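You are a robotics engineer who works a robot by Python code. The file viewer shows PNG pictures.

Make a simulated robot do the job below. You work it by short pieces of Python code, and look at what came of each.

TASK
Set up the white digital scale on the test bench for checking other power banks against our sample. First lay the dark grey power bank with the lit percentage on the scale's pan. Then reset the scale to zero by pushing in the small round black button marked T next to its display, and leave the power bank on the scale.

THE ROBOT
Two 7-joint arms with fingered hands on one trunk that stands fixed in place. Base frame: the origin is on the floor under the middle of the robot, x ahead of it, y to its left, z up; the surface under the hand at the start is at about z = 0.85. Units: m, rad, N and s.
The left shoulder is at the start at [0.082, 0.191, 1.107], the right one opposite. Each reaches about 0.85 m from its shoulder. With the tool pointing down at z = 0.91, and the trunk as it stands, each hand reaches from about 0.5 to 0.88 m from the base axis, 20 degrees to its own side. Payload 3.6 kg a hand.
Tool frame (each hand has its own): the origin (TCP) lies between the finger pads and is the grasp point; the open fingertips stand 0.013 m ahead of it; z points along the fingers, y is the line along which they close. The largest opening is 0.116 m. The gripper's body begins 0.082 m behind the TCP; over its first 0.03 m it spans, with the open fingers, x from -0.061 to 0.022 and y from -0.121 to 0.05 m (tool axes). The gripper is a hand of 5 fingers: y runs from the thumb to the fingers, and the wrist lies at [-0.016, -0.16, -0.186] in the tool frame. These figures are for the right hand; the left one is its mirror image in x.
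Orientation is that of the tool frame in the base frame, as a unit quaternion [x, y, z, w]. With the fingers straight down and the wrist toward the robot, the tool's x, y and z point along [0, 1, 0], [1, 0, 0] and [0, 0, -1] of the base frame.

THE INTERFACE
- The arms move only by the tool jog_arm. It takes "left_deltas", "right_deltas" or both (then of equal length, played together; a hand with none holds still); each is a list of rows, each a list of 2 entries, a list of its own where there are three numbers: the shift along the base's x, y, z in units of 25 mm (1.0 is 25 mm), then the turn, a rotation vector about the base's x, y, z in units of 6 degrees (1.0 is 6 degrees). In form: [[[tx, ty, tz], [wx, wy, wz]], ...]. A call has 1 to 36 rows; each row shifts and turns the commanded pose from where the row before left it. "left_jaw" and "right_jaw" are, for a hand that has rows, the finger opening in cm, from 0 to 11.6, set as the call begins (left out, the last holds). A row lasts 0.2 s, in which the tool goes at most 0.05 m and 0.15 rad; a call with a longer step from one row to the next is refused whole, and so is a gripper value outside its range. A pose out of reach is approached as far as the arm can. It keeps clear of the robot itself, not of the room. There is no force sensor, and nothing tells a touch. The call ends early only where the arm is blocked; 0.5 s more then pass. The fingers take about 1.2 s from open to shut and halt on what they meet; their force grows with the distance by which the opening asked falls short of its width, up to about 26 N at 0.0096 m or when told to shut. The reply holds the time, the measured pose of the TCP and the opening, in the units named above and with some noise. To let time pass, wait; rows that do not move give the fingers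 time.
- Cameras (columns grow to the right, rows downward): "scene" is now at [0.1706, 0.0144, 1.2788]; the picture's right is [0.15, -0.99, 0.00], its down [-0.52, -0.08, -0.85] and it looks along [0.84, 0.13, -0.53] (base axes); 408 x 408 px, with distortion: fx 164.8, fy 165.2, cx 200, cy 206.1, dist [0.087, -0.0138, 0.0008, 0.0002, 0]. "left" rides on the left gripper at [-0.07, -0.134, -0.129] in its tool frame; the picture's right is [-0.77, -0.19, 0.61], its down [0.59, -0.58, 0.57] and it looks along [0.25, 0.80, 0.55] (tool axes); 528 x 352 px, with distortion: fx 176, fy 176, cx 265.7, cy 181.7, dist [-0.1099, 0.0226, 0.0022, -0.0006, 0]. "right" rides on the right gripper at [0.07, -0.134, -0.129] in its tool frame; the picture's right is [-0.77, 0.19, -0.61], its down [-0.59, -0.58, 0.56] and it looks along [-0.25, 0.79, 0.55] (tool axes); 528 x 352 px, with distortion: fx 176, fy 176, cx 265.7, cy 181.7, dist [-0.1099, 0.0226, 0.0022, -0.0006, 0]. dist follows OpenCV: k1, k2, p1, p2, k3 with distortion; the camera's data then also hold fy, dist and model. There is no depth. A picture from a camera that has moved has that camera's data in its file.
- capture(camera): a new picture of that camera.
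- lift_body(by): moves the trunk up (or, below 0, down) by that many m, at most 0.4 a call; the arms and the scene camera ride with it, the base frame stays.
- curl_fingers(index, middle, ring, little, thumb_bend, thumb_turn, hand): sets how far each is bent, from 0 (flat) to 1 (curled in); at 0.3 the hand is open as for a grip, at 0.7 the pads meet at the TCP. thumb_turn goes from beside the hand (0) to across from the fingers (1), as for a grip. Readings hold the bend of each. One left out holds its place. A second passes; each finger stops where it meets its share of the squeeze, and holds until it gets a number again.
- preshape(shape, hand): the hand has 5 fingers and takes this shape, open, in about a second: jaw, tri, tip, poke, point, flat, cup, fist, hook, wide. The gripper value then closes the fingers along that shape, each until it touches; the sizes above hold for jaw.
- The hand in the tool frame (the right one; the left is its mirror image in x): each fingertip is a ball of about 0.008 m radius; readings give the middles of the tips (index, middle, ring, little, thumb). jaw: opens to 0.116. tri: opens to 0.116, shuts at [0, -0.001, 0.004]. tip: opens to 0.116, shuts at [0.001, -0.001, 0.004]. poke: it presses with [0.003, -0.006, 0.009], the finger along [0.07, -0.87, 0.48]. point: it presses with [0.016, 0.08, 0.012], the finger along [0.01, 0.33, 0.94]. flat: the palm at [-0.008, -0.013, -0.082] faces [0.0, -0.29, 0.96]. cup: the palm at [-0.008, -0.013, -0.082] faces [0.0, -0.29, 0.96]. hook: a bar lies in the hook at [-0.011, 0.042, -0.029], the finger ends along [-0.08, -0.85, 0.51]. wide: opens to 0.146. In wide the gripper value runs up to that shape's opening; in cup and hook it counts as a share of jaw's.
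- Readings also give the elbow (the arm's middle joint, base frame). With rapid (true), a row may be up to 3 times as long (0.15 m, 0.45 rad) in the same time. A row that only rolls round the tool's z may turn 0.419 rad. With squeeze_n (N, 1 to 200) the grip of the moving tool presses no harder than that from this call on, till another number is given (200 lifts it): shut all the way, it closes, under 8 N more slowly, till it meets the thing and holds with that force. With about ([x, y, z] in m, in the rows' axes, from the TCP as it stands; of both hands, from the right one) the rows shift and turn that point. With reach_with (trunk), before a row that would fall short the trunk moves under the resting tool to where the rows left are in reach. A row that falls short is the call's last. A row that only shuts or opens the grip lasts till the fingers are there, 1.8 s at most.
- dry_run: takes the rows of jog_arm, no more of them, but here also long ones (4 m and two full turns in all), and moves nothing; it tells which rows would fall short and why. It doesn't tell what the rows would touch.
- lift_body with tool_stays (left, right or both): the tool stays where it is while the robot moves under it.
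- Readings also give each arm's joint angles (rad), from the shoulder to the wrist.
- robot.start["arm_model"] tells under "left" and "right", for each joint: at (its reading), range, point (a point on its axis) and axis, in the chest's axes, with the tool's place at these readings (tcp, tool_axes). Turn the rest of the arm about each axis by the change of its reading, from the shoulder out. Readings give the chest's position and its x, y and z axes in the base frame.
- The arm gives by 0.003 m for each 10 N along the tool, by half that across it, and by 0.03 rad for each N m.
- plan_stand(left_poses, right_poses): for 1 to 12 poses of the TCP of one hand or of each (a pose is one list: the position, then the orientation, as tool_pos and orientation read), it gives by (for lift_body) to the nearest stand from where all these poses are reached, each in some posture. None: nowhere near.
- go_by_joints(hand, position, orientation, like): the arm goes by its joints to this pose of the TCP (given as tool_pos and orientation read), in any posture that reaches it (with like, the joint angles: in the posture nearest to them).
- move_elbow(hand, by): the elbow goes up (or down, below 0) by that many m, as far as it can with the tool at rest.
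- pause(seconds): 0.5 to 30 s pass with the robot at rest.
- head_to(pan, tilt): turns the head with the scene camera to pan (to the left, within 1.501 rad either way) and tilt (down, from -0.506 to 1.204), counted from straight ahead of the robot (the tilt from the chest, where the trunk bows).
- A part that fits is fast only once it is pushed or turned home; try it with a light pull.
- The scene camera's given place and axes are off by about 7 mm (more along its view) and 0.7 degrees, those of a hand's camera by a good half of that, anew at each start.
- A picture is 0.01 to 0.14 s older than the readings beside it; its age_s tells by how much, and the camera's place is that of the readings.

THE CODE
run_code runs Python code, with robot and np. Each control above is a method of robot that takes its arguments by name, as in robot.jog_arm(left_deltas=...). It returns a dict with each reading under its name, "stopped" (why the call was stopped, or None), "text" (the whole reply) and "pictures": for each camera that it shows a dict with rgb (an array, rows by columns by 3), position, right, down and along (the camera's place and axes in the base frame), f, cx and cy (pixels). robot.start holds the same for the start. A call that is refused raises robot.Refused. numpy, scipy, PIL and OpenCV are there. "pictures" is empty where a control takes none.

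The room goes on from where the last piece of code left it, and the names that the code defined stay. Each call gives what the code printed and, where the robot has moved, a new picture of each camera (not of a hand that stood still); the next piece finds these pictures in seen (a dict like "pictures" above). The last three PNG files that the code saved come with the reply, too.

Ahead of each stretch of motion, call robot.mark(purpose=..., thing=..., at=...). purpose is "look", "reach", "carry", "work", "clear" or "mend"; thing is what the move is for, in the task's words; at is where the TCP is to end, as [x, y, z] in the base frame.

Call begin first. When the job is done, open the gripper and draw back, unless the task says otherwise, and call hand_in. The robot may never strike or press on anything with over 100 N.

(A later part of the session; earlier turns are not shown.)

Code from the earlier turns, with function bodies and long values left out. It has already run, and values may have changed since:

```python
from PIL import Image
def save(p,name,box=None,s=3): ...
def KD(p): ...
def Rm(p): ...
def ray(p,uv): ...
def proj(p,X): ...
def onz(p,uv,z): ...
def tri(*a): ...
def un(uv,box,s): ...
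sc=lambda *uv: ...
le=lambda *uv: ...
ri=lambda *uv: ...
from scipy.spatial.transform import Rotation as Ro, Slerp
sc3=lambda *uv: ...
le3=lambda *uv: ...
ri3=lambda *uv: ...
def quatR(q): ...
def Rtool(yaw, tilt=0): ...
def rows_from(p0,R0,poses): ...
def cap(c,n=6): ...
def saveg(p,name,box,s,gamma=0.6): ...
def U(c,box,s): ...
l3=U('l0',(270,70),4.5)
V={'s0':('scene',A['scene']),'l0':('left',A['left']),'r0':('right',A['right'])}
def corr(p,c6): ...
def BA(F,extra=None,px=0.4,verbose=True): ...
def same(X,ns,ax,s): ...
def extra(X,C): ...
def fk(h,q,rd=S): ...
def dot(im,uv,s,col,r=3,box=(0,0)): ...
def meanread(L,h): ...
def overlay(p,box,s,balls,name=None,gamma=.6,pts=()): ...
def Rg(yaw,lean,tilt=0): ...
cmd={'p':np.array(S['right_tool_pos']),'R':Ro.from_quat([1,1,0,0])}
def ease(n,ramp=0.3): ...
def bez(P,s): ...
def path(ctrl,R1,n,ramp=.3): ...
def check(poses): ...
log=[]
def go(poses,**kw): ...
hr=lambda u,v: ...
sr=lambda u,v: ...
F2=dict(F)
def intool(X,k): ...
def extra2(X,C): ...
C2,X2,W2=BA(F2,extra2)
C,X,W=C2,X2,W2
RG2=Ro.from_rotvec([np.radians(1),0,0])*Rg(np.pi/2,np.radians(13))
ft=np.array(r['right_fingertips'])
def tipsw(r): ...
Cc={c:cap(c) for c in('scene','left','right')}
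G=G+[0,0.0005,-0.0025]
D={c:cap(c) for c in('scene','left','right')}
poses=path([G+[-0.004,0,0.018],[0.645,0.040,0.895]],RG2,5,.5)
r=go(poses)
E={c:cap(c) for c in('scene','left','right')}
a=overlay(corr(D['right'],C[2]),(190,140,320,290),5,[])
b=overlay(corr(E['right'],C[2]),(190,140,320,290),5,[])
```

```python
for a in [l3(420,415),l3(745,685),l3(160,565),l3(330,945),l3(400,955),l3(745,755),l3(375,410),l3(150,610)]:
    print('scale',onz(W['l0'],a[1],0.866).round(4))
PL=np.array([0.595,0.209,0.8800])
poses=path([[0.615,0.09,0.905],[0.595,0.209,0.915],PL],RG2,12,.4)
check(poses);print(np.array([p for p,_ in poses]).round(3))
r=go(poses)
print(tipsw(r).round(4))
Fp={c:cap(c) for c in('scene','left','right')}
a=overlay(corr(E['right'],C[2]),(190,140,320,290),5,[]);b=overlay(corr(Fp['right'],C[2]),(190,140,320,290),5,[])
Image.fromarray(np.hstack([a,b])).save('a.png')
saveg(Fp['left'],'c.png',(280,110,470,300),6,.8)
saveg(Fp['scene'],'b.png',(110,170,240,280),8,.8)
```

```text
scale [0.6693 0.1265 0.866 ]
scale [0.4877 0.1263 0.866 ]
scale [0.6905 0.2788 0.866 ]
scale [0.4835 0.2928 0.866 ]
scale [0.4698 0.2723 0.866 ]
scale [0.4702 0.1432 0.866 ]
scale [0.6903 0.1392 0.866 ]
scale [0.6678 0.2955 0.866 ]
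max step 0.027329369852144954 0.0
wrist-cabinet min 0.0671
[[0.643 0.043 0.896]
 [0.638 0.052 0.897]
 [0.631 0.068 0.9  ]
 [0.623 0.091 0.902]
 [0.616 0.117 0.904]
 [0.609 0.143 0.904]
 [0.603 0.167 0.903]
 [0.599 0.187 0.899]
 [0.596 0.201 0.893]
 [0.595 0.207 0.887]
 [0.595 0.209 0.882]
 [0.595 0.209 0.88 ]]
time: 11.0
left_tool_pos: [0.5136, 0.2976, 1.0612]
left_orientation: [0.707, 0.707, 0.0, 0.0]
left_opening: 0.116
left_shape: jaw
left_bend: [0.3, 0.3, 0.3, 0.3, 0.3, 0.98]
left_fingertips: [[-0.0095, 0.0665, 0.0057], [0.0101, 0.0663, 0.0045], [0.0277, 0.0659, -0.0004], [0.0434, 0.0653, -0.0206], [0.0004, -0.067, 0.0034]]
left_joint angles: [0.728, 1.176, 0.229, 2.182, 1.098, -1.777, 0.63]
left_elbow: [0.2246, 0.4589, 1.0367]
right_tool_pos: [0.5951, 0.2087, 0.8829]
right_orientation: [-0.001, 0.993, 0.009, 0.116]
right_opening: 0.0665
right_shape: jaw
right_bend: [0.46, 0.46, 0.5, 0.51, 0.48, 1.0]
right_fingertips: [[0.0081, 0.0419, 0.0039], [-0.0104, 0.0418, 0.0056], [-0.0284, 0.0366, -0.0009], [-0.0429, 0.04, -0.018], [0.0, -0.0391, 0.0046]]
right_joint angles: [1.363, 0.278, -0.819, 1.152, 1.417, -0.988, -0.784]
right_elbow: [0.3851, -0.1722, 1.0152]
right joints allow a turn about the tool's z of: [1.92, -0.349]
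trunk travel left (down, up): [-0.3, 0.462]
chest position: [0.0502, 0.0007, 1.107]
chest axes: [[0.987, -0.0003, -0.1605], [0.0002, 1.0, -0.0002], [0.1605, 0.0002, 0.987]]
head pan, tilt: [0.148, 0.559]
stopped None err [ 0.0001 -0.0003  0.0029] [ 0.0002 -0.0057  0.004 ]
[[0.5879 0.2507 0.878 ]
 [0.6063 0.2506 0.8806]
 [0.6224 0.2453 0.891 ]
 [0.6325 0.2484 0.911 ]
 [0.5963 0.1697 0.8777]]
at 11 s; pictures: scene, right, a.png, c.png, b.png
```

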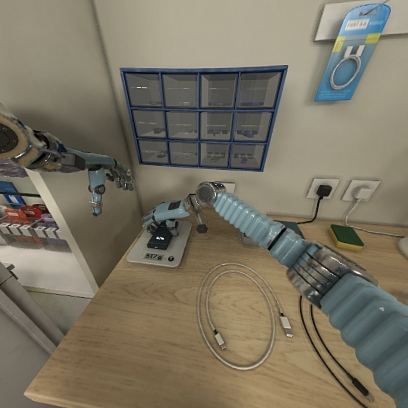

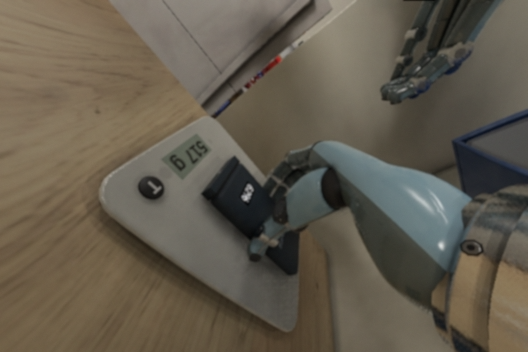

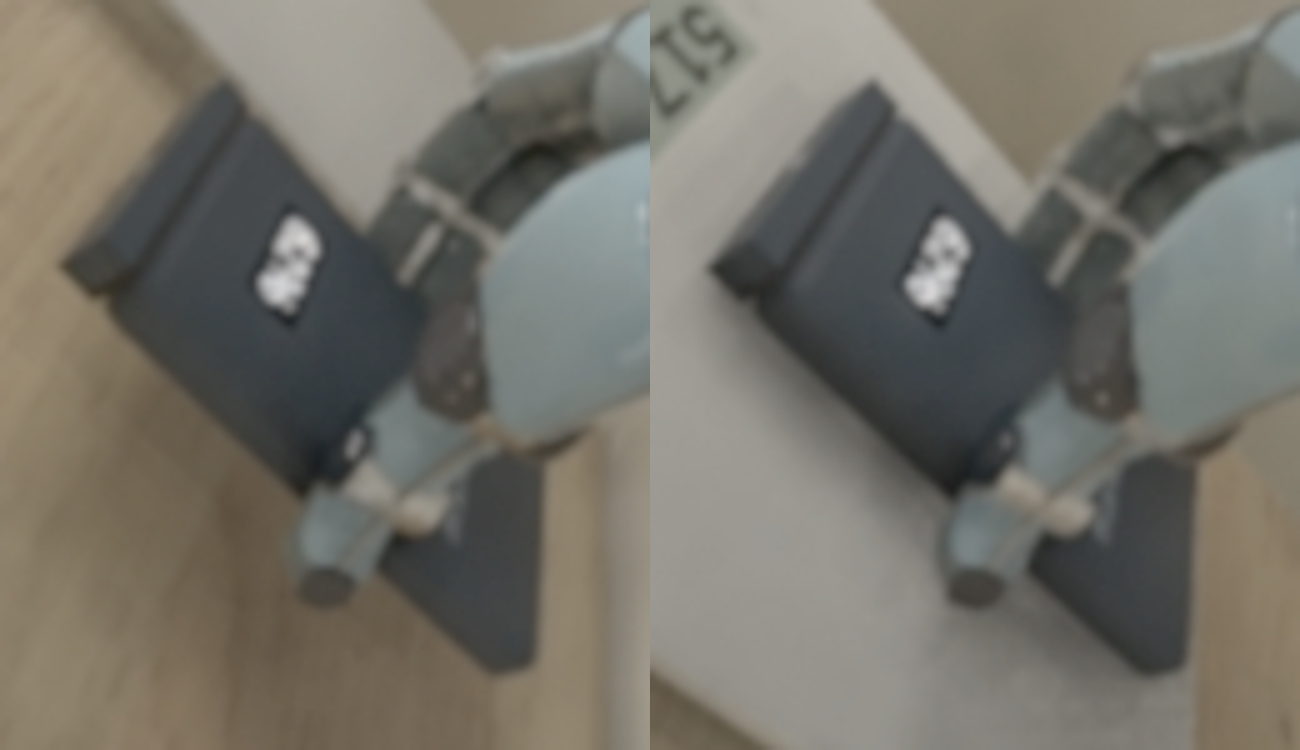

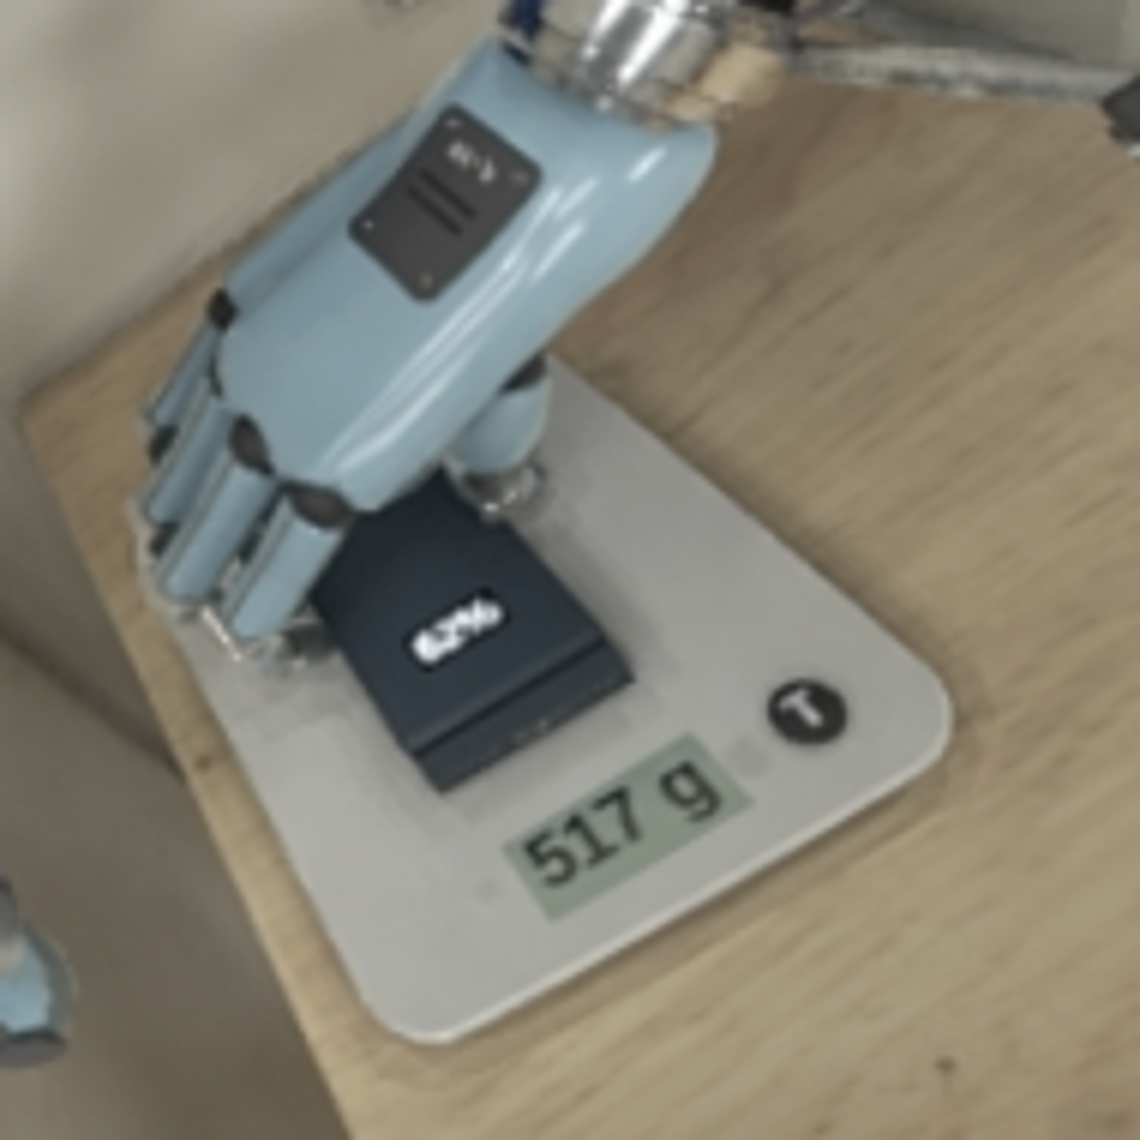

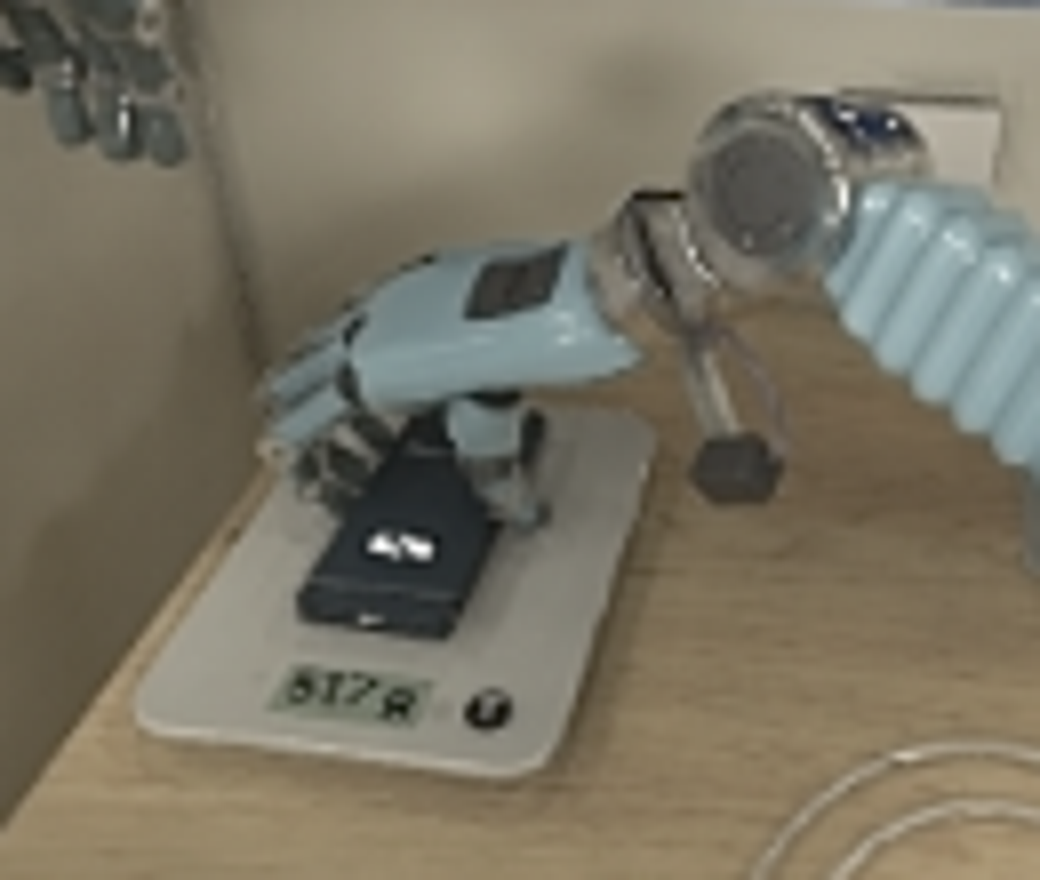

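```python
rp=r
saveg(Fp['right'],'a.png',(120,125,220,215),12,.8)
saveg(Fp['left'],'b.png',(355,210,435,270),14,.8)
```

```text
at 11 s; pictures: a.png, b.png
```

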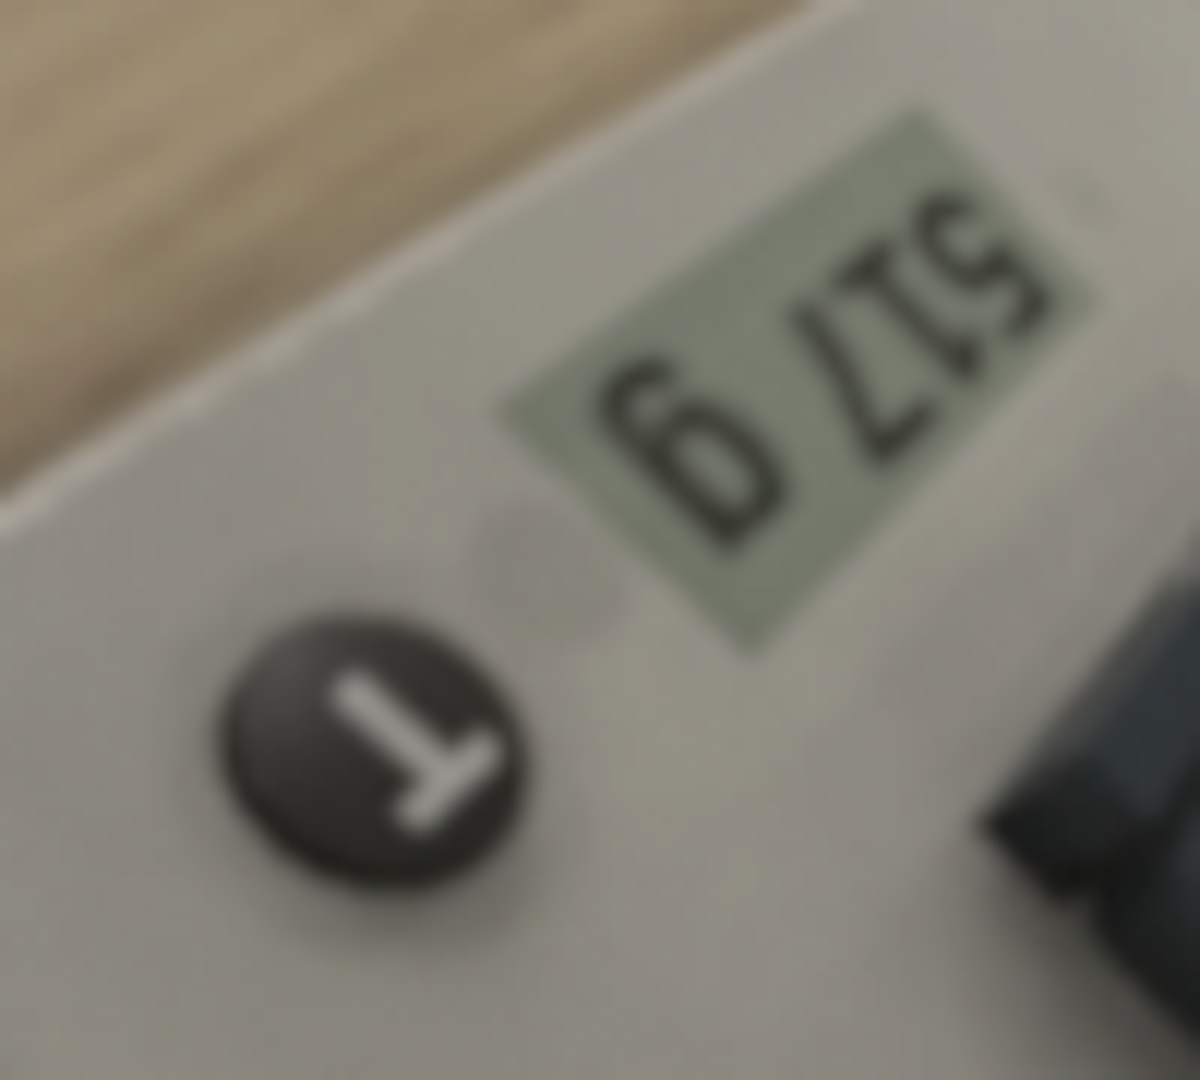

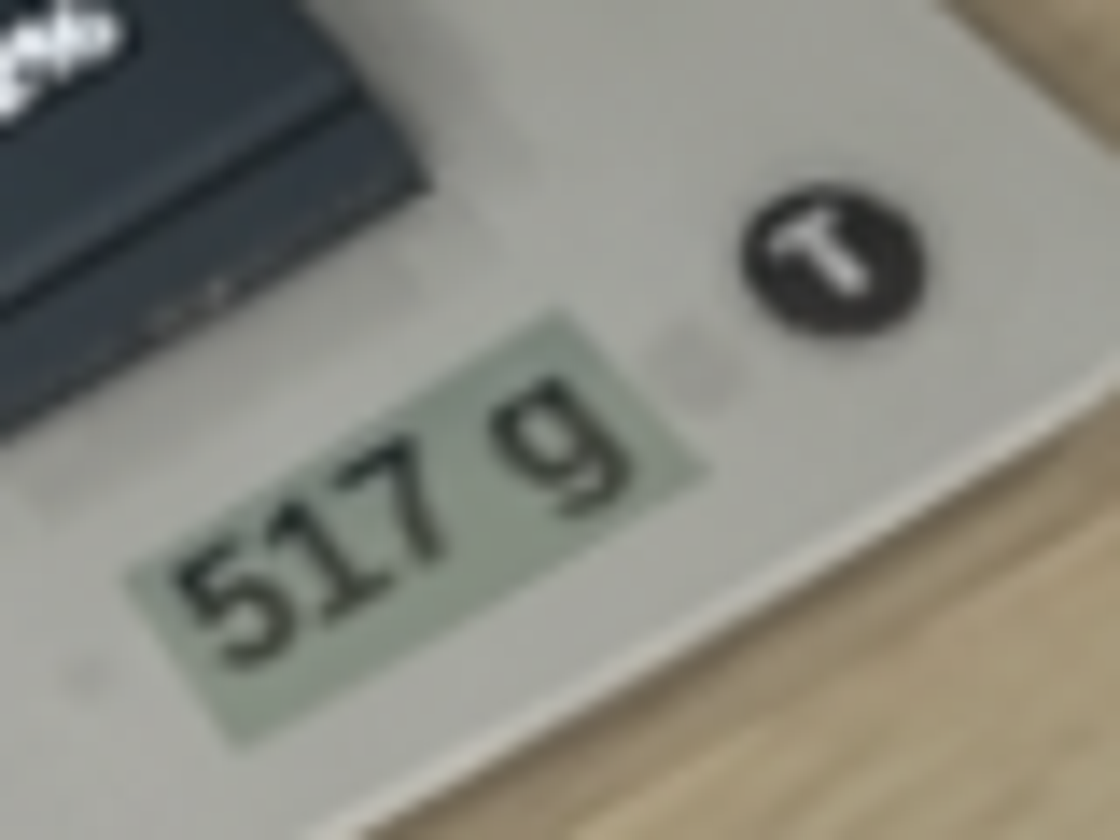

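```python
V['r2']=('right',Fp['right']);V['l2']=('left',Fp['left'])
ra=U('r2',(120,125),12);lb=U('l2',(355,210),14)
F3={k:list(v) for k,v in F2.items()}
for k,a,b in[('d1',ra(1102,298),lb(118,577)),('d2',ra(752,664),lb(560,303)),('d3',ra(490,410),lb(716,470)),('d4',ra(918,98),lb(240,755))]:
    F3[k]=[o for o in F3[k] if o[0] in('r1',)]+[a,b]
F3['Tj']=[ra(452,780),lb(803,231)]
F3['Tf']=[ra(342,683),lb(860,287)]
F3['T']=[ra(373,752),lb(833,261),F3['T'][0]]
def extra3(X,C):
    return np.r_[extra2(X,C),(X['Tj'][2]-X['Tf'][2])/0.0003,(X['knot'][2]-0.8505)/0.001]
C3,X3,W3=BA(F3,extra3,verbose=False)
print(C3.round(4))
for k in['d1','d2','d3','d4','logo','T','Tj','Tf','knot','pct','pbNLb','pbNRb']: print(k,X3[k].round(4),[float(np.linalg.norm(proj(W3[v],X3[k])[0]-uv).round(1)) for v,uv in F3[k]])
z=X3['d2'][2]
for uv in[(218,740),(530,765),(350,612),(390,895),(270,850),(480,655)]: print(onz(W3['r2'],ra(*uv)[1],z).round(4))
for uv in[(738,255),(929,268),(828,181),(842,341)]: print(onz(W3['l2'],lb(*uv)[1],z).round(4))
```

```text
[[-0.0029  0.0054 -0.0058  0.0003  0.0027 -0.008 ]
 [ 0.0028 -0.002   0.0029  0.0047 -0.0012  0.0096]
 [-0.0013  0.      0.0044 -0.0001 -0.0018  0.006 ]]
d1 [0.5081 0.2401 0.8667] [0.6, 0.2, 0.2]
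d2 [0.5087 0.1805 0.8668] [0.1, 0.1, 0.2]
d3 [0.4848 0.1805 0.8669] [0.3, 0.3, 0.3]
d4 [0.4846 0.2402 0.8664] [0.6, 0.2, 0.0]
logo [0.6713 0.2107 0.8672] [0.2, 0.3, 0.2]
T [0.4964 0.1554 0.8671] [0.0, 0.1, 0.2]
Tj [0.5006 0.1561 0.8691] [0.2, 0.5]
Tf [0.4924 0.1561 0.8691] [0.2, 0.4]
knot [0.7777 0.2185 0.85  ] [0.3, 0.2, 0.4]
pct [0.6366 0.0303 0.8633] [0.2, 0.1, 0.0, 0.1]
pbNLb [0.6028 0.0621 0.8485] [0.1, 0.1, 0.1, 0.1]
pbNRb [ 0.6016 -0.0017  0.8501] [0.2, 0.0, 0.1, 0.0]
[0.4903 0.1496 0.8668]
[0.5033 0.1622 0.8668]
[0.4895 0.1618 0.8668]
[0.503  0.1493 0.8668]
[0.4966 0.1466 0.8668]
[0.4964 0.1658 0.8668]
[0.5024 0.1624 0.8668]
[0.4905 0.1488 0.8668]
[0.5039 0.1495 0.8668]
[0.4889 0.1609 0.8668]
at 11 s; pictures: none, as the robot has not moved
```

```python
C,X,W=C3,X3,W3
Tb=np.array([0.4964,0.1557,0.8693])
RP=Ro.from_rotvec([np.radians(-12),0,0])*Rg(np.pi/2,np.radians(4))
print('finger dir',RP.apply([0.01,0.33,0.94]).round(3))
pp=np.array([0.016,0.08,0.012])
HV=Tb+[0,0,0.022]-RP.apply(pp);print(HV)
poses=[(cmd['p']+[0,0,0.001],cmd['R'])]+path([[0.595,0.209,0.935],[0.575,0.175,0.935],HV],RP,11,.35)
rows=check(poses)
fo=np.array(log[0]['right_fingertips'])
for p,R in poses:
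    t=p+R.apply(fo);print(p.round(3),t[0].round(3),t[1].round(3),t[4].round(3))
print(robot.dry_run(right_deltas=rows+[[[0,0,-1.1],[0,0,0]]])['text'])
```

```text
finger dir [ 0.056  0.128 -0.987]
[0.51152395 0.08016911 0.92073383]
max step 0.028956086878675253 0.033622249278729976
wrist-cabinet min 0.1065
[0.595 0.209 0.881] [0.587 0.263 0.875] [0.605 0.262 0.879] [0.597 0.155 0.877]
[0.595 0.209 0.884] [0.587 0.262 0.878] [0.605 0.262 0.882] [0.596 0.155 0.88 ]
[0.594 0.208 0.894] [0.587 0.261 0.887] [0.605 0.261 0.891] [0.596 0.154 0.891]
[0.592 0.205 0.906] [0.585 0.258 0.899] [0.603 0.257 0.902] [0.594 0.151 0.904]
[0.588 0.198 0.917] [0.58  0.251 0.908] [0.599 0.25  0.911] [0.589 0.144 0.916]
[0.581 0.187 0.924] [0.574 0.24  0.914] [0.592 0.239 0.916] [0.582 0.133 0.925]
[0.572 0.172 0.928] [0.564 0.225 0.916] [0.582 0.224 0.918] [0.573 0.118 0.93 ]
[0.56  0.153 0.929] [0.551 0.205 0.916] [0.57  0.204 0.918] [0.56  0.099 0.932]
[0.544 0.129 0.927] [0.536 0.181 0.913] [0.554 0.181 0.915] [0.545 0.076 0.932]
[0.528 0.105 0.924] [0.52  0.157 0.909] [0.538 0.156 0.91 ] [0.529 0.052 0.931]
[0.516 0.087 0.922] [0.508 0.138 0.906] [0.526 0.138 0.907] [0.517 0.034 0.929]
[0.512 0.08  0.921] [0.503 0.131 0.904] [0.521 0.131 0.906] [0.512 0.027 0.928]
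every row is in reach
right fingertips at the last pose, as now bent (base frame): [[0.503, 0.121, 0.88], [0.521, 0.121, 0.88], [0.539, 0.117, 0.888], [0.553, 0.124, 0.904], [0.511, 0.04, 0.896]]
at 11 s; pictures: scene
```

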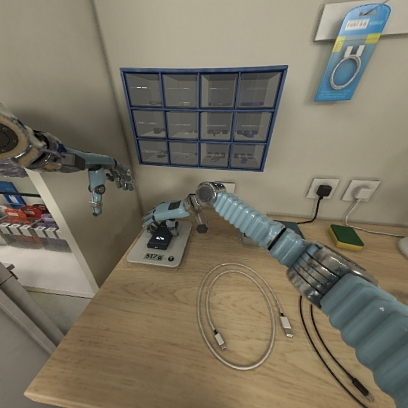

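```python
robot.mark(purpose="clear",thing="dark grey power bank",at=[0.595,0.209,0.881])
r=go([(cmd['p'],cmd['R'])],right_jaw=9.0)
assert r['right_opening']>0.08
robot.mark(purpose="reach",thing="black button marked T",at=HV.tolist())
r=go(path([[0.595,0.209,0.935],[0.575,0.175,0.935],HV],RP,11,.35))
assert r['stopped'] is None
r=robot.preshape(shape='point',hand='right');print(r['text']);print(tipsw(r).round(4))
Hp={c:cap(c) for c in('scene','left','right')}
overlay(corr(Hp['right'],C[2]),(200,110,340,260),7,[(t,.008,(255,0,0)) for t in tipsw(r)],'a.png',pts=[(X[k],(0,255,0)) for k in('T','Tj','Tf','d1','d2','d3','d4')])
overlay(corr(Hp['left'],C[1]),(310,150,480,290),7,[(t,.008,(255,0,0)) for t in tipsw(r)],'b.png',pts=[(X[k],(0,255,0)) for k in('T','Tj','Tf','d1','d2','d3','d4')])
overlay(corr(Hp['scene'],C[0]),(120,190,240,280),9,[(t,.008,(255,0,0)) for t in tipsw(r)],'c.png',pts=[(X[k],(0,255,0)) for k in('T','d1','d2','d3','d4')])
```

```text
time: 12.3
left_tool_pos: [0.5135, 0.2979, 1.0612]
left_orientation: [0.707, 0.707, 0.0, 0.0]
left_opening: 0.116
left_shape: jaw
left_bend: [0.3, 0.3, 0.3, 0.3, 0.3, 0.98]
left_fingertips: [[-0.0095, 0.0665, 0.0057], [0.0101, 0.0663, 0.0045], [0.0277, 0.0659, -0.0004], [0.0434, 0.0653, -0.0206], [0.0004, -0.067, 0.0034]]
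left_joint angles: [0.728, 1.176, 0.23, 2.182, 1.1, -1.777, 0.63]
left_elbow: [0.2243, 0.4614, 1.0353]
right_tool_pos: [0.5955, 0.2092, 0.8815]
right_orientation: [0.0, 0.993, 0.011, 0.115]
right_opening: 0.0914
right_shape: jaw
right_bend: [0.35, 0.39, 0.39, 0.39, 0.39, 0.99]
right_fingertips: [[0.0081, 0.0579, 0.0035], [-0.0103, 0.0536, 0.0045], [-0.0274, 0.0537, 0.0003], [-0.0444, 0.0561, -0.0172], [-0.0005, -0.0527, 0.0039]]
right_joint angles: [1.358, 0.278, -0.817, 1.152, 1.419, -0.986, -0.787]
right_elbow: [0.3856, -0.1731, 1.0154]
right joints allow a turn about the tool's z of: [1.92, -0.349]
trunk travel left (down, up): [-0.3, 0.462]
chest position: [0.0504, 0.0007, 1.1069]
chest axes: [[0.987, 0.0, -0.1608], [0.0, 1.0, -0.0002], [0.1608, 0.0002, 0.987]]
head pan, tilt: [0.148, 0.559]
stopped None err [0.0005 0.0002 0.0015] [ 0.0044 -0.0037  0.0025]
time: 15.0
left_tool_pos: [0.5139, 0.2979, 1.0609]
left_orientation: [0.707, 0.707, -0.002, 0.0]
left_opening: 0.116
left_shape: jaw
left_bend: [0.3, 0.3, 0.3, 0.3, 0.3, 0.98]
left_fingertips: [[-0.0095, 0.0665, 0.0057], [0.0101, 0.0663, 0.0045], [0.0277, 0.0659, -0.0004], [0.0434, 0.0653, -0.0206], [0.0004, -0.067, 0.0034]]
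left_joint angles: [0.73, 1.176, 0.229, 2.18, 1.1, -1.777, 0.63]
left_elbow: [0.2243, 0.4614, 1.0353]
right_tool_pos: [0.5122, 0.0799, 0.9201]
right_orientation: [-0.004, 0.994, -0.105, 0.033]
right_opening: 0.0897
right_shape: jaw
right_bend: [0.39, 0.39, 0.39, 0.39, 0.39, 0.99]
right_fingertips: [[0.0093, 0.0515, 0.0051], [-0.0103, 0.0536, 0.0045], [-0.0274, 0.0537, 0.0003], [-0.0444, 0.0561, -0.0172], [-0.0005, -0.0527, 0.0039]]
right_joint angles: [1.344, 0.616, -0.805, 1.641, 1.515, -1.328, -0.431]
right_elbow: [0.3812, -0.2755, 1.0437]
right joints allow a turn about the tool's z of: [2.618, -0.873]
trunk travel left (down, up): [-0.3, 0.462]
chest position: [0.0484, 0.0006, 1.1075]
chest axes: [[0.9869, -0.0001, -0.1612], [0.0001, 1.0, -0.0005], [0.1612, 0.0004, 0.9869]]
head pan, tilt: [0.148, 0.559]
stopped None err [ 0.0007 -0.0003 -0.0006] [-0.0011  0.0035  0.0003]
time: 16.6
left_tool_pos: [0.5137, 0.2978, 1.0611]
left_orientation: [0.707, 0.707, 0.0, 0.0]
left_opening: 0.116
left_shape: jaw
left_bend: [0.3, 0.3, 0.3, 0.3, 0.3, 0.98]
left_fingertips: [[-0.0095, 0.0665, 0.0057], [0.0101, 0.0663, 0.0045], [0.0277, 0.0659, -0.0004], [0.0434, 0.0653, -0.0206], [0.0004, -0.067, 0.0034]]
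left_joint angles: [0.73, 1.176, 0.229, 2.182, 1.1, -1.777, 0.63]
left_elbow: [0.2243, 0.4614, 1.0353]
right_tool_pos: [0.5121, 0.08, 0.9205]
right_orientation: [-0.004, 0.994, -0.108, 0.033]
right_opening: 0.0
right_shape: point
right_bend: [0.22, 0.98, 0.96, 0.96, 0.97, 0.84]
right_fingertips: [[0.0162, 0.0789, 0.003], [-0.0104, -0.0265, -0.0512], [-0.0243, -0.0316, -0.0531], [-0.0395, -0.0312, -0.059], [0.0199, 0.0313, -0.0387]]
right_joint angles: [1.346, 0.616, -0.806, 1.639, 1.515, -1.33, -0.431]
right_elbow: [0.3808, -0.2767, 1.0454]
trunk travel left (down, up): [-0.3, 0.462]
chest position: [0.0483, 0.0005, 1.1075]
chest axes: [[0.9869, -0.0001, -0.1611], [0.0, 1.0, -0.0003], [0.1611, 0.0003, 0.9869]]
head pan, tilt: [0.148, 0.559]
[[0.4961 0.1562 0.8996]
 [0.5191 0.0652 0.9768]
 [0.5328 0.0609 0.9806]
 [0.5476 0.0628 0.9873]
 [0.4896 0.1186 0.9502]]
at 17 s; pictures: scene, right, a.png, b.png, c.png
```

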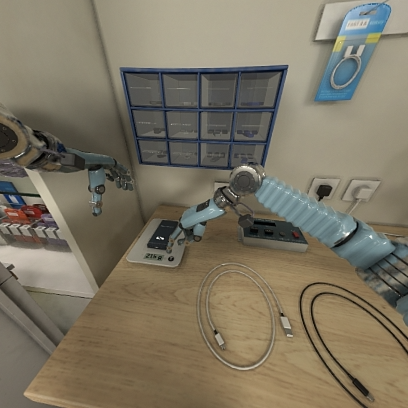

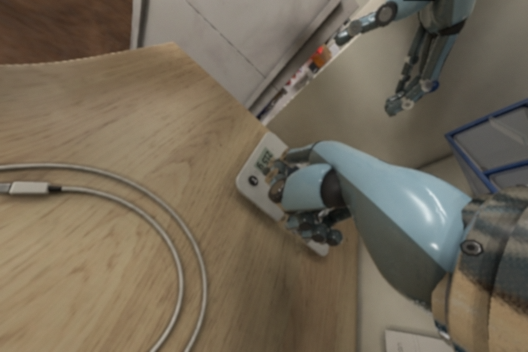

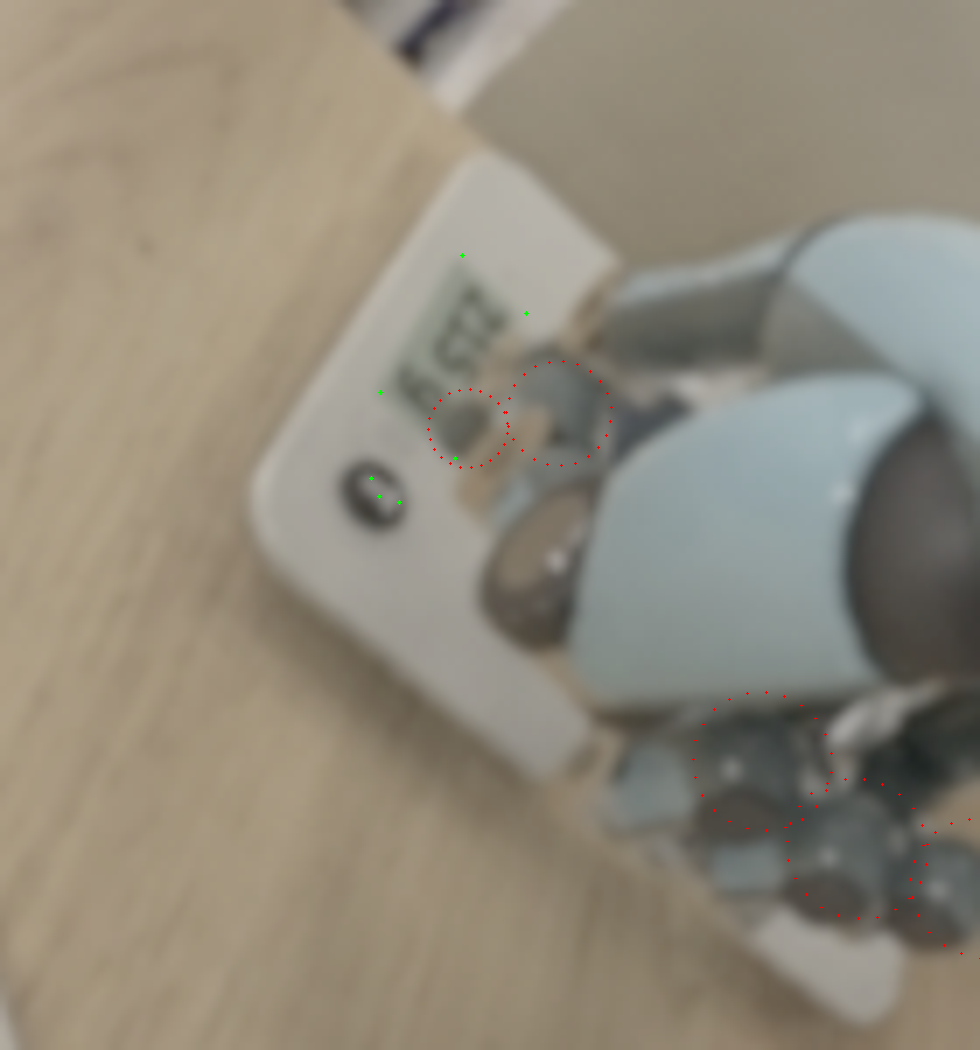

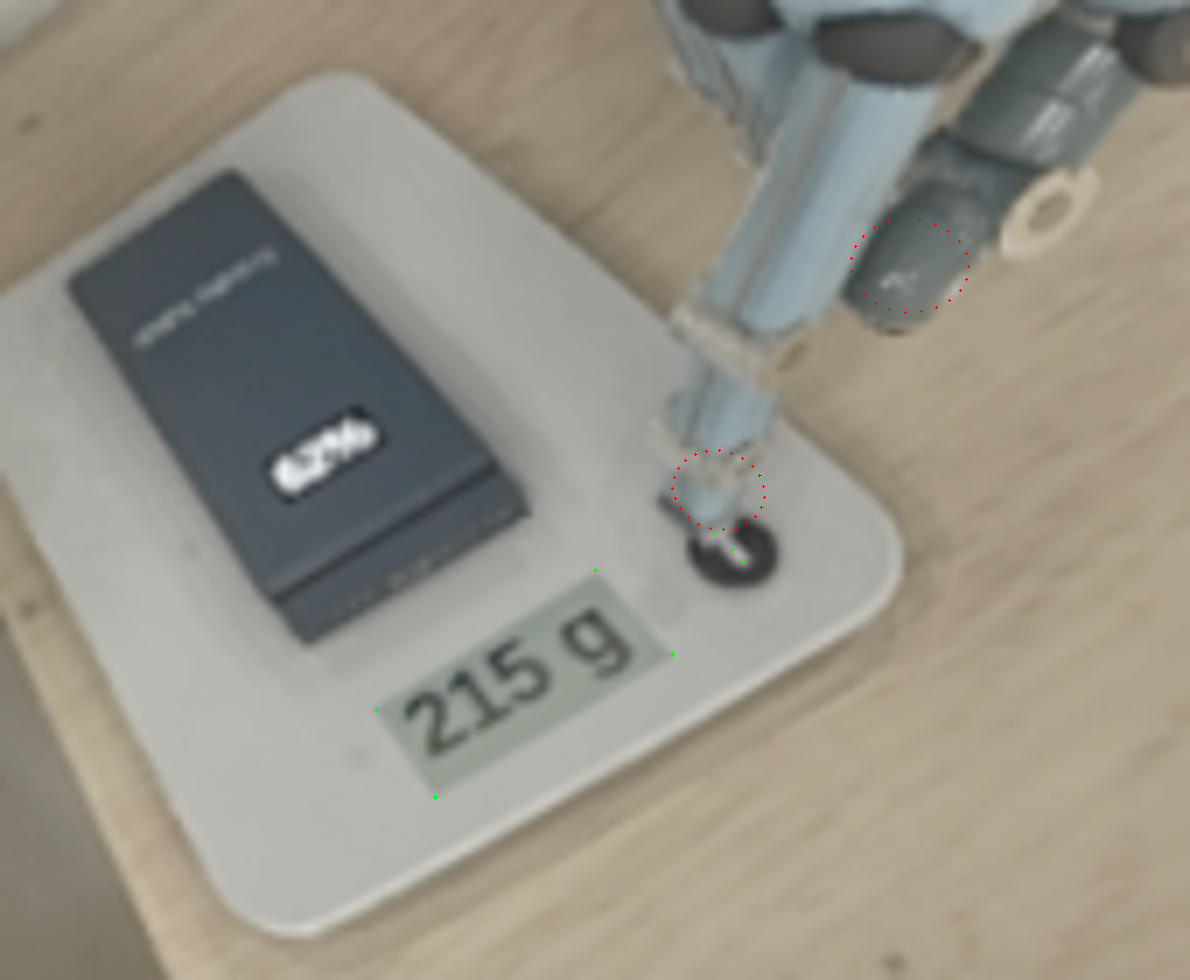

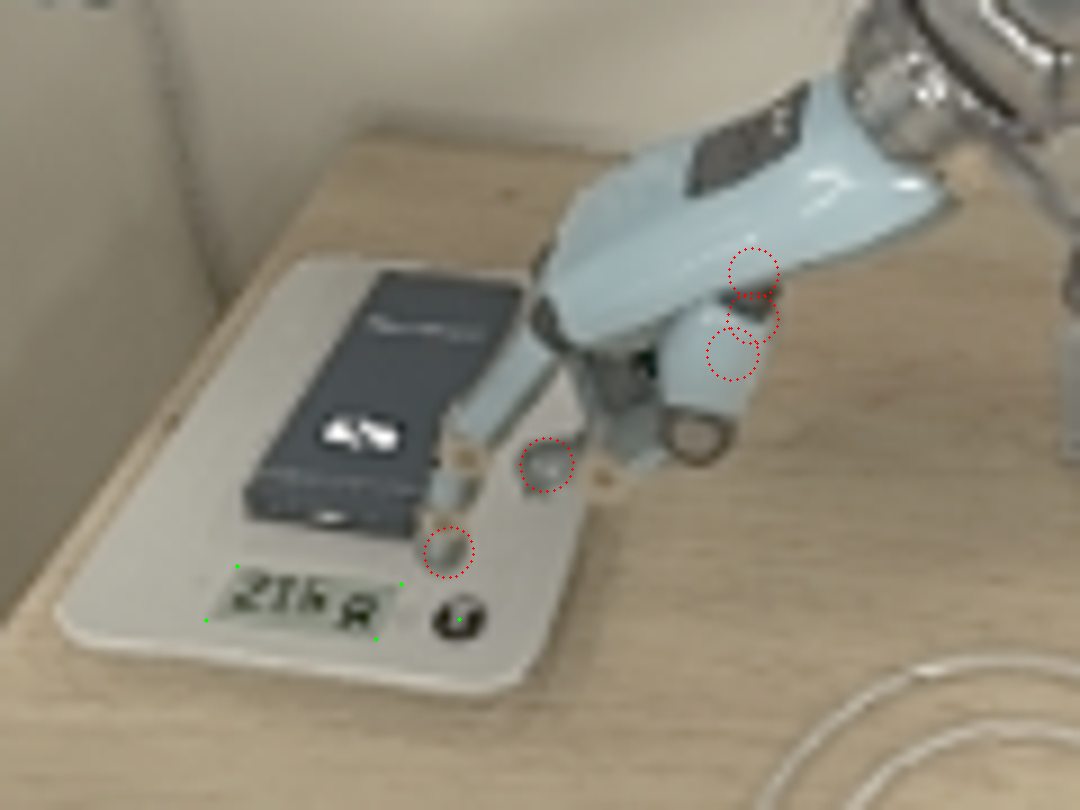

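```python
PR=cmd['p']+[0.0002,-0.0018,-0.0232]
robot.mark(purpose="work",thing="black button marked T",at=PR.tolist())
r=go(path([cmd['p']+[0.0002,-0.0018,-0.014],PR],RP,5,.4))
print(tipsw(r).round(4))
def look(r,n=3):
    Q={c:cap(c,n) for c in('scene','left','right')}
    overlay(corr(Q['right'],C[2]),(225,130,315,210),11,[(tipsw(r)[0],.008,(255,0,0))],'a.png',pts=[(X[k],(0,255,0)) for k in('T',)])
    overlay(corr(Q['left'],C[1]),(350,190,445,275),11,[(tipsw(r)[0],.008,(255,0,0))],'b.png',pts=[(X[k],(0,255,0)) for k in('T',)])
    overlay(corr(Q['scene'],C[0]),(130,220,200,275),14,[(tipsw(r)[0],.008,(255,0,0))],'c.png',pts=[(X[k],(0,255,0)) for k in('T',)])
    return Q
Q=look(r,1)
```

```text
time: 18.1
left_tool_pos: [0.5137, 0.2976, 1.0612]
left_orientation: [0.707, 0.707, 0.0, 0.0]
left_opening: 0.116
left_shape: jaw
left_bend: [0.3, 0.3, 0.3, 0.3, 0.3, 0.98]
left_fingertips: [[-0.0095, 0.0665, 0.0057], [0.0101, 0.0663, 0.0045], [0.0277, 0.0659, -0.0004], [0.0434, 0.0653, -0.0206], [0.0004, -0.067, 0.0034]]
left_joint angles: [0.73, 1.176, 0.229, 2.18, 1.1, -1.777, 0.63]
left_elbow: [0.2243, 0.4614, 1.0353]
right_tool_pos: [0.5109, 0.0784, 0.8979]
right_orientation: [-0.004, 0.994, -0.106, 0.033]
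right_opening: 0.1079
right_shape: point
right_bend: [0.23, 1.0, 1.0, 1.0, 1.0, 0.88]
right_fingertips: [[0.0147, 0.0773, 0.004], [-0.0093, -0.0269, -0.0526], [-0.026, -0.0312, -0.06], [-0.0382, -0.0317, -0.0662], [0.018, 0.0287, -0.0368]]
right_joint angles: [1.3, 0.614, -0.82, 1.646, 1.489, -1.299, -0.452]
right_elbow: [0.3784, -0.2798, 1.0307]
right joints allow a turn about the tool's z of: [2.618, -0.873]
trunk travel left (down, up): [-0.3, 0.462]
chest position: [0.0482, 0.0004, 1.1076]
chest axes: [[0.987, -0.0001, -0.1609], [0.0, 1.0, -0.0002], [0.1609, 0.0002, 0.987]]
head pan, tilt: [0.148, 0.559]
stopped None err [-0.0008  0.      0.0004] [-0.0031  0.0035  0.0002]
[[0.4964 0.1529 0.8767]
 [0.5167 0.0633 0.9555]
 [0.5329 0.0609 0.9647]
 [0.5446 0.0619 0.9716]
 [0.4905 0.1139 0.9266]]
at 18 s; pictures: scene, right, a.png, b.png, c.png
```

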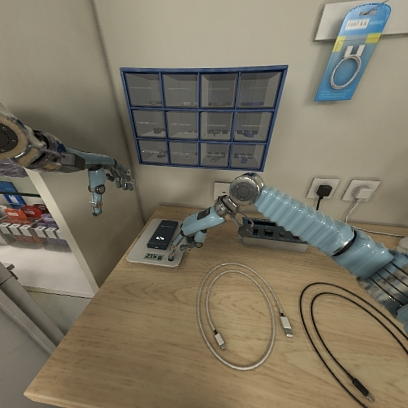

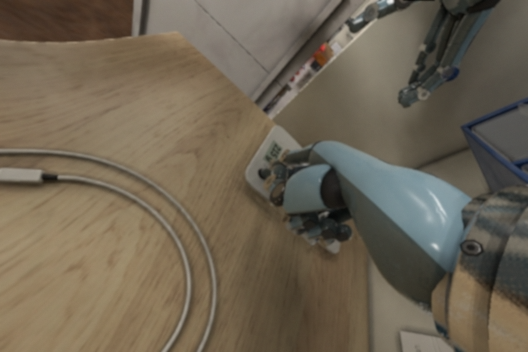

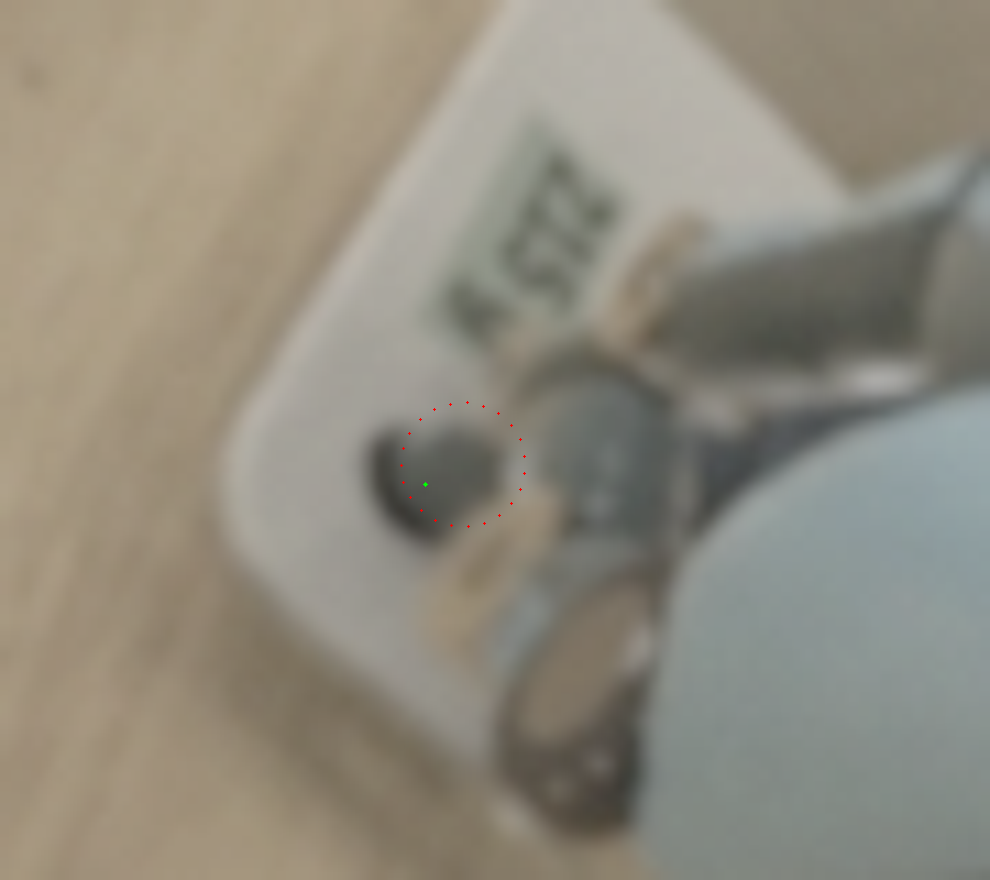

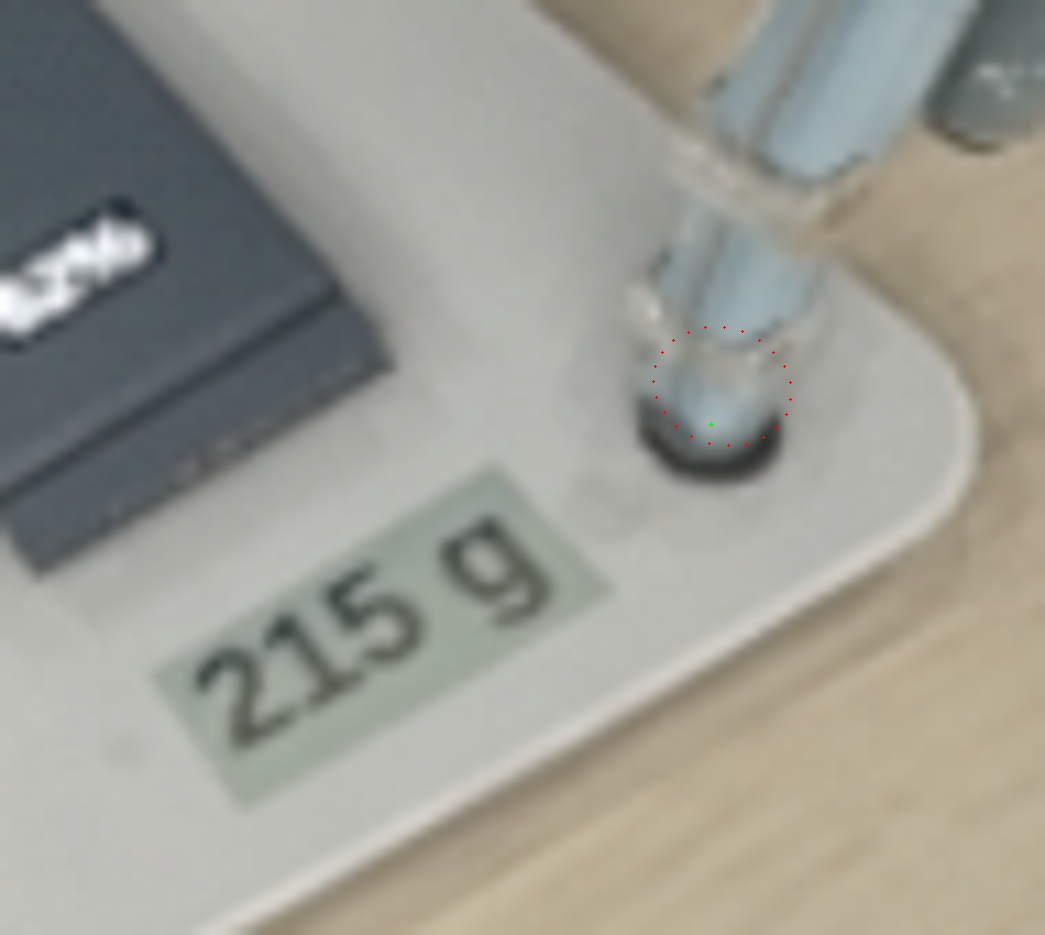

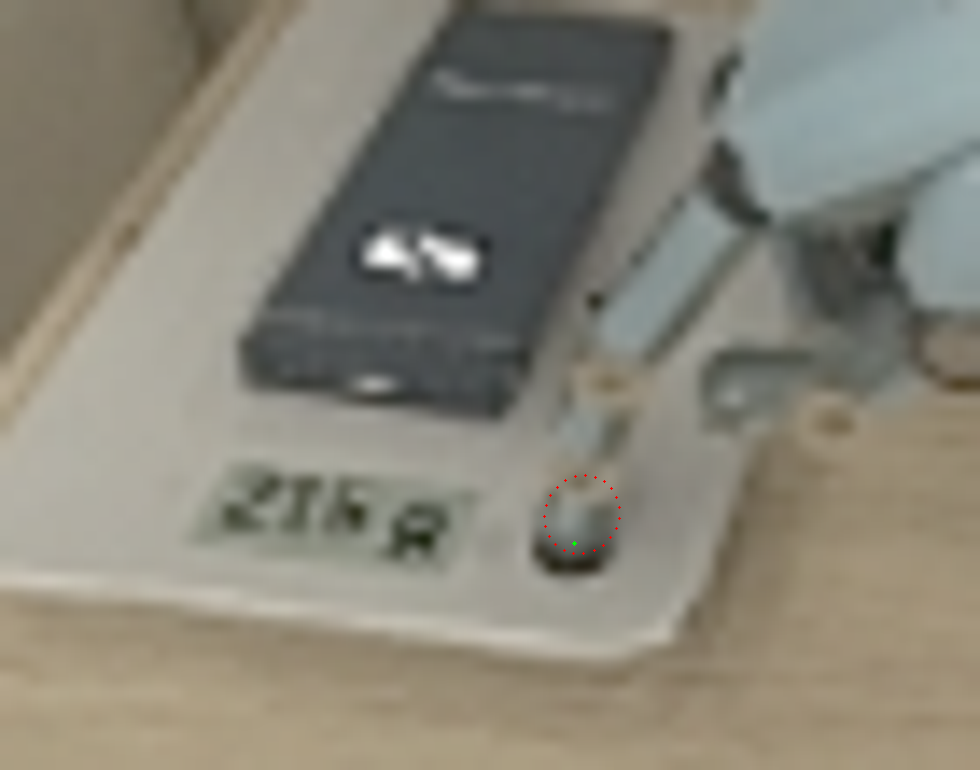

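```python
r=go([(cmd['p']+[0,0.0005,-0.002],RP)])
print(tipsw(r).round(4))
Q=look(r,1)
```

```text
time: 18.8
left_tool_pos: [0.5137, 0.2975, 1.0611]
left_orientation: [0.707, 0.707, 0.0, 0.0]
left_opening: 0.116
left_shape: jaw
left_bend: [0.3, 0.3, 0.3, 0.3, 0.3, 0.98]
left_fingertips: [[-0.0095, 0.0665, 0.0057], [0.0101, 0.0663, 0.0045], [0.0277, 0.0659, -0.0004], [0.0434, 0.0653, -0.0206], [0.0004, -0.067, 0.0034]]
left_joint angles: [0.73, 1.176, 0.229, 2.182, 1.1, -1.777, 0.63]
left_elbow: [0.2226, 0.459, 1.0341]
right_tool_pos: [0.5125, 0.0805, 0.8967]
right_orientation: [-0.004, 0.994, -0.105, 0.032]
right_opening: 0.0001
right_shape: point
right_bend: [0.23, 1.0, 1.0, 1.0, 1.0, 0.88]
right_fingertips: [[0.0157, 0.0779, 0.0043], [-0.0093, -0.0269, -0.0526], [-0.026, -0.0312, -0.06], [-0.0382, -0.0317, -0.0662], [0.018, 0.0287, -0.0368]]
right_joint angles: [1.299, 0.613, -0.822, 1.641, 1.489, -1.295, -0.457]
right_elbow: [0.3762, -0.278, 1.0324]
right joints allow a turn about the tool's z of: [2.618, -0.873]
trunk travel left (down, up): [-0.3, 0.462]
chest position: [0.0481, 0.0003, 1.1075]
chest axes: [[0.987, -0.0002, -0.1609], [0.0002, 1.0, -0.0002], [0.1609, 0.0001, 0.987]]
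head pan, tilt: [0.148, 0.559]
stopped None err [0.0008 0.0016 0.0012] [-0.0011  0.0055  0.0001]
[[0.497  0.1556 0.8752]
 [0.5184 0.0653 0.9542]
 [0.5346 0.0629 0.9634]
 [0.5464 0.0639 0.9703]
 [0.4921 0.116  0.9255]]
at 19 s; pictures: scene, right, a.png, b.png, c.png
```

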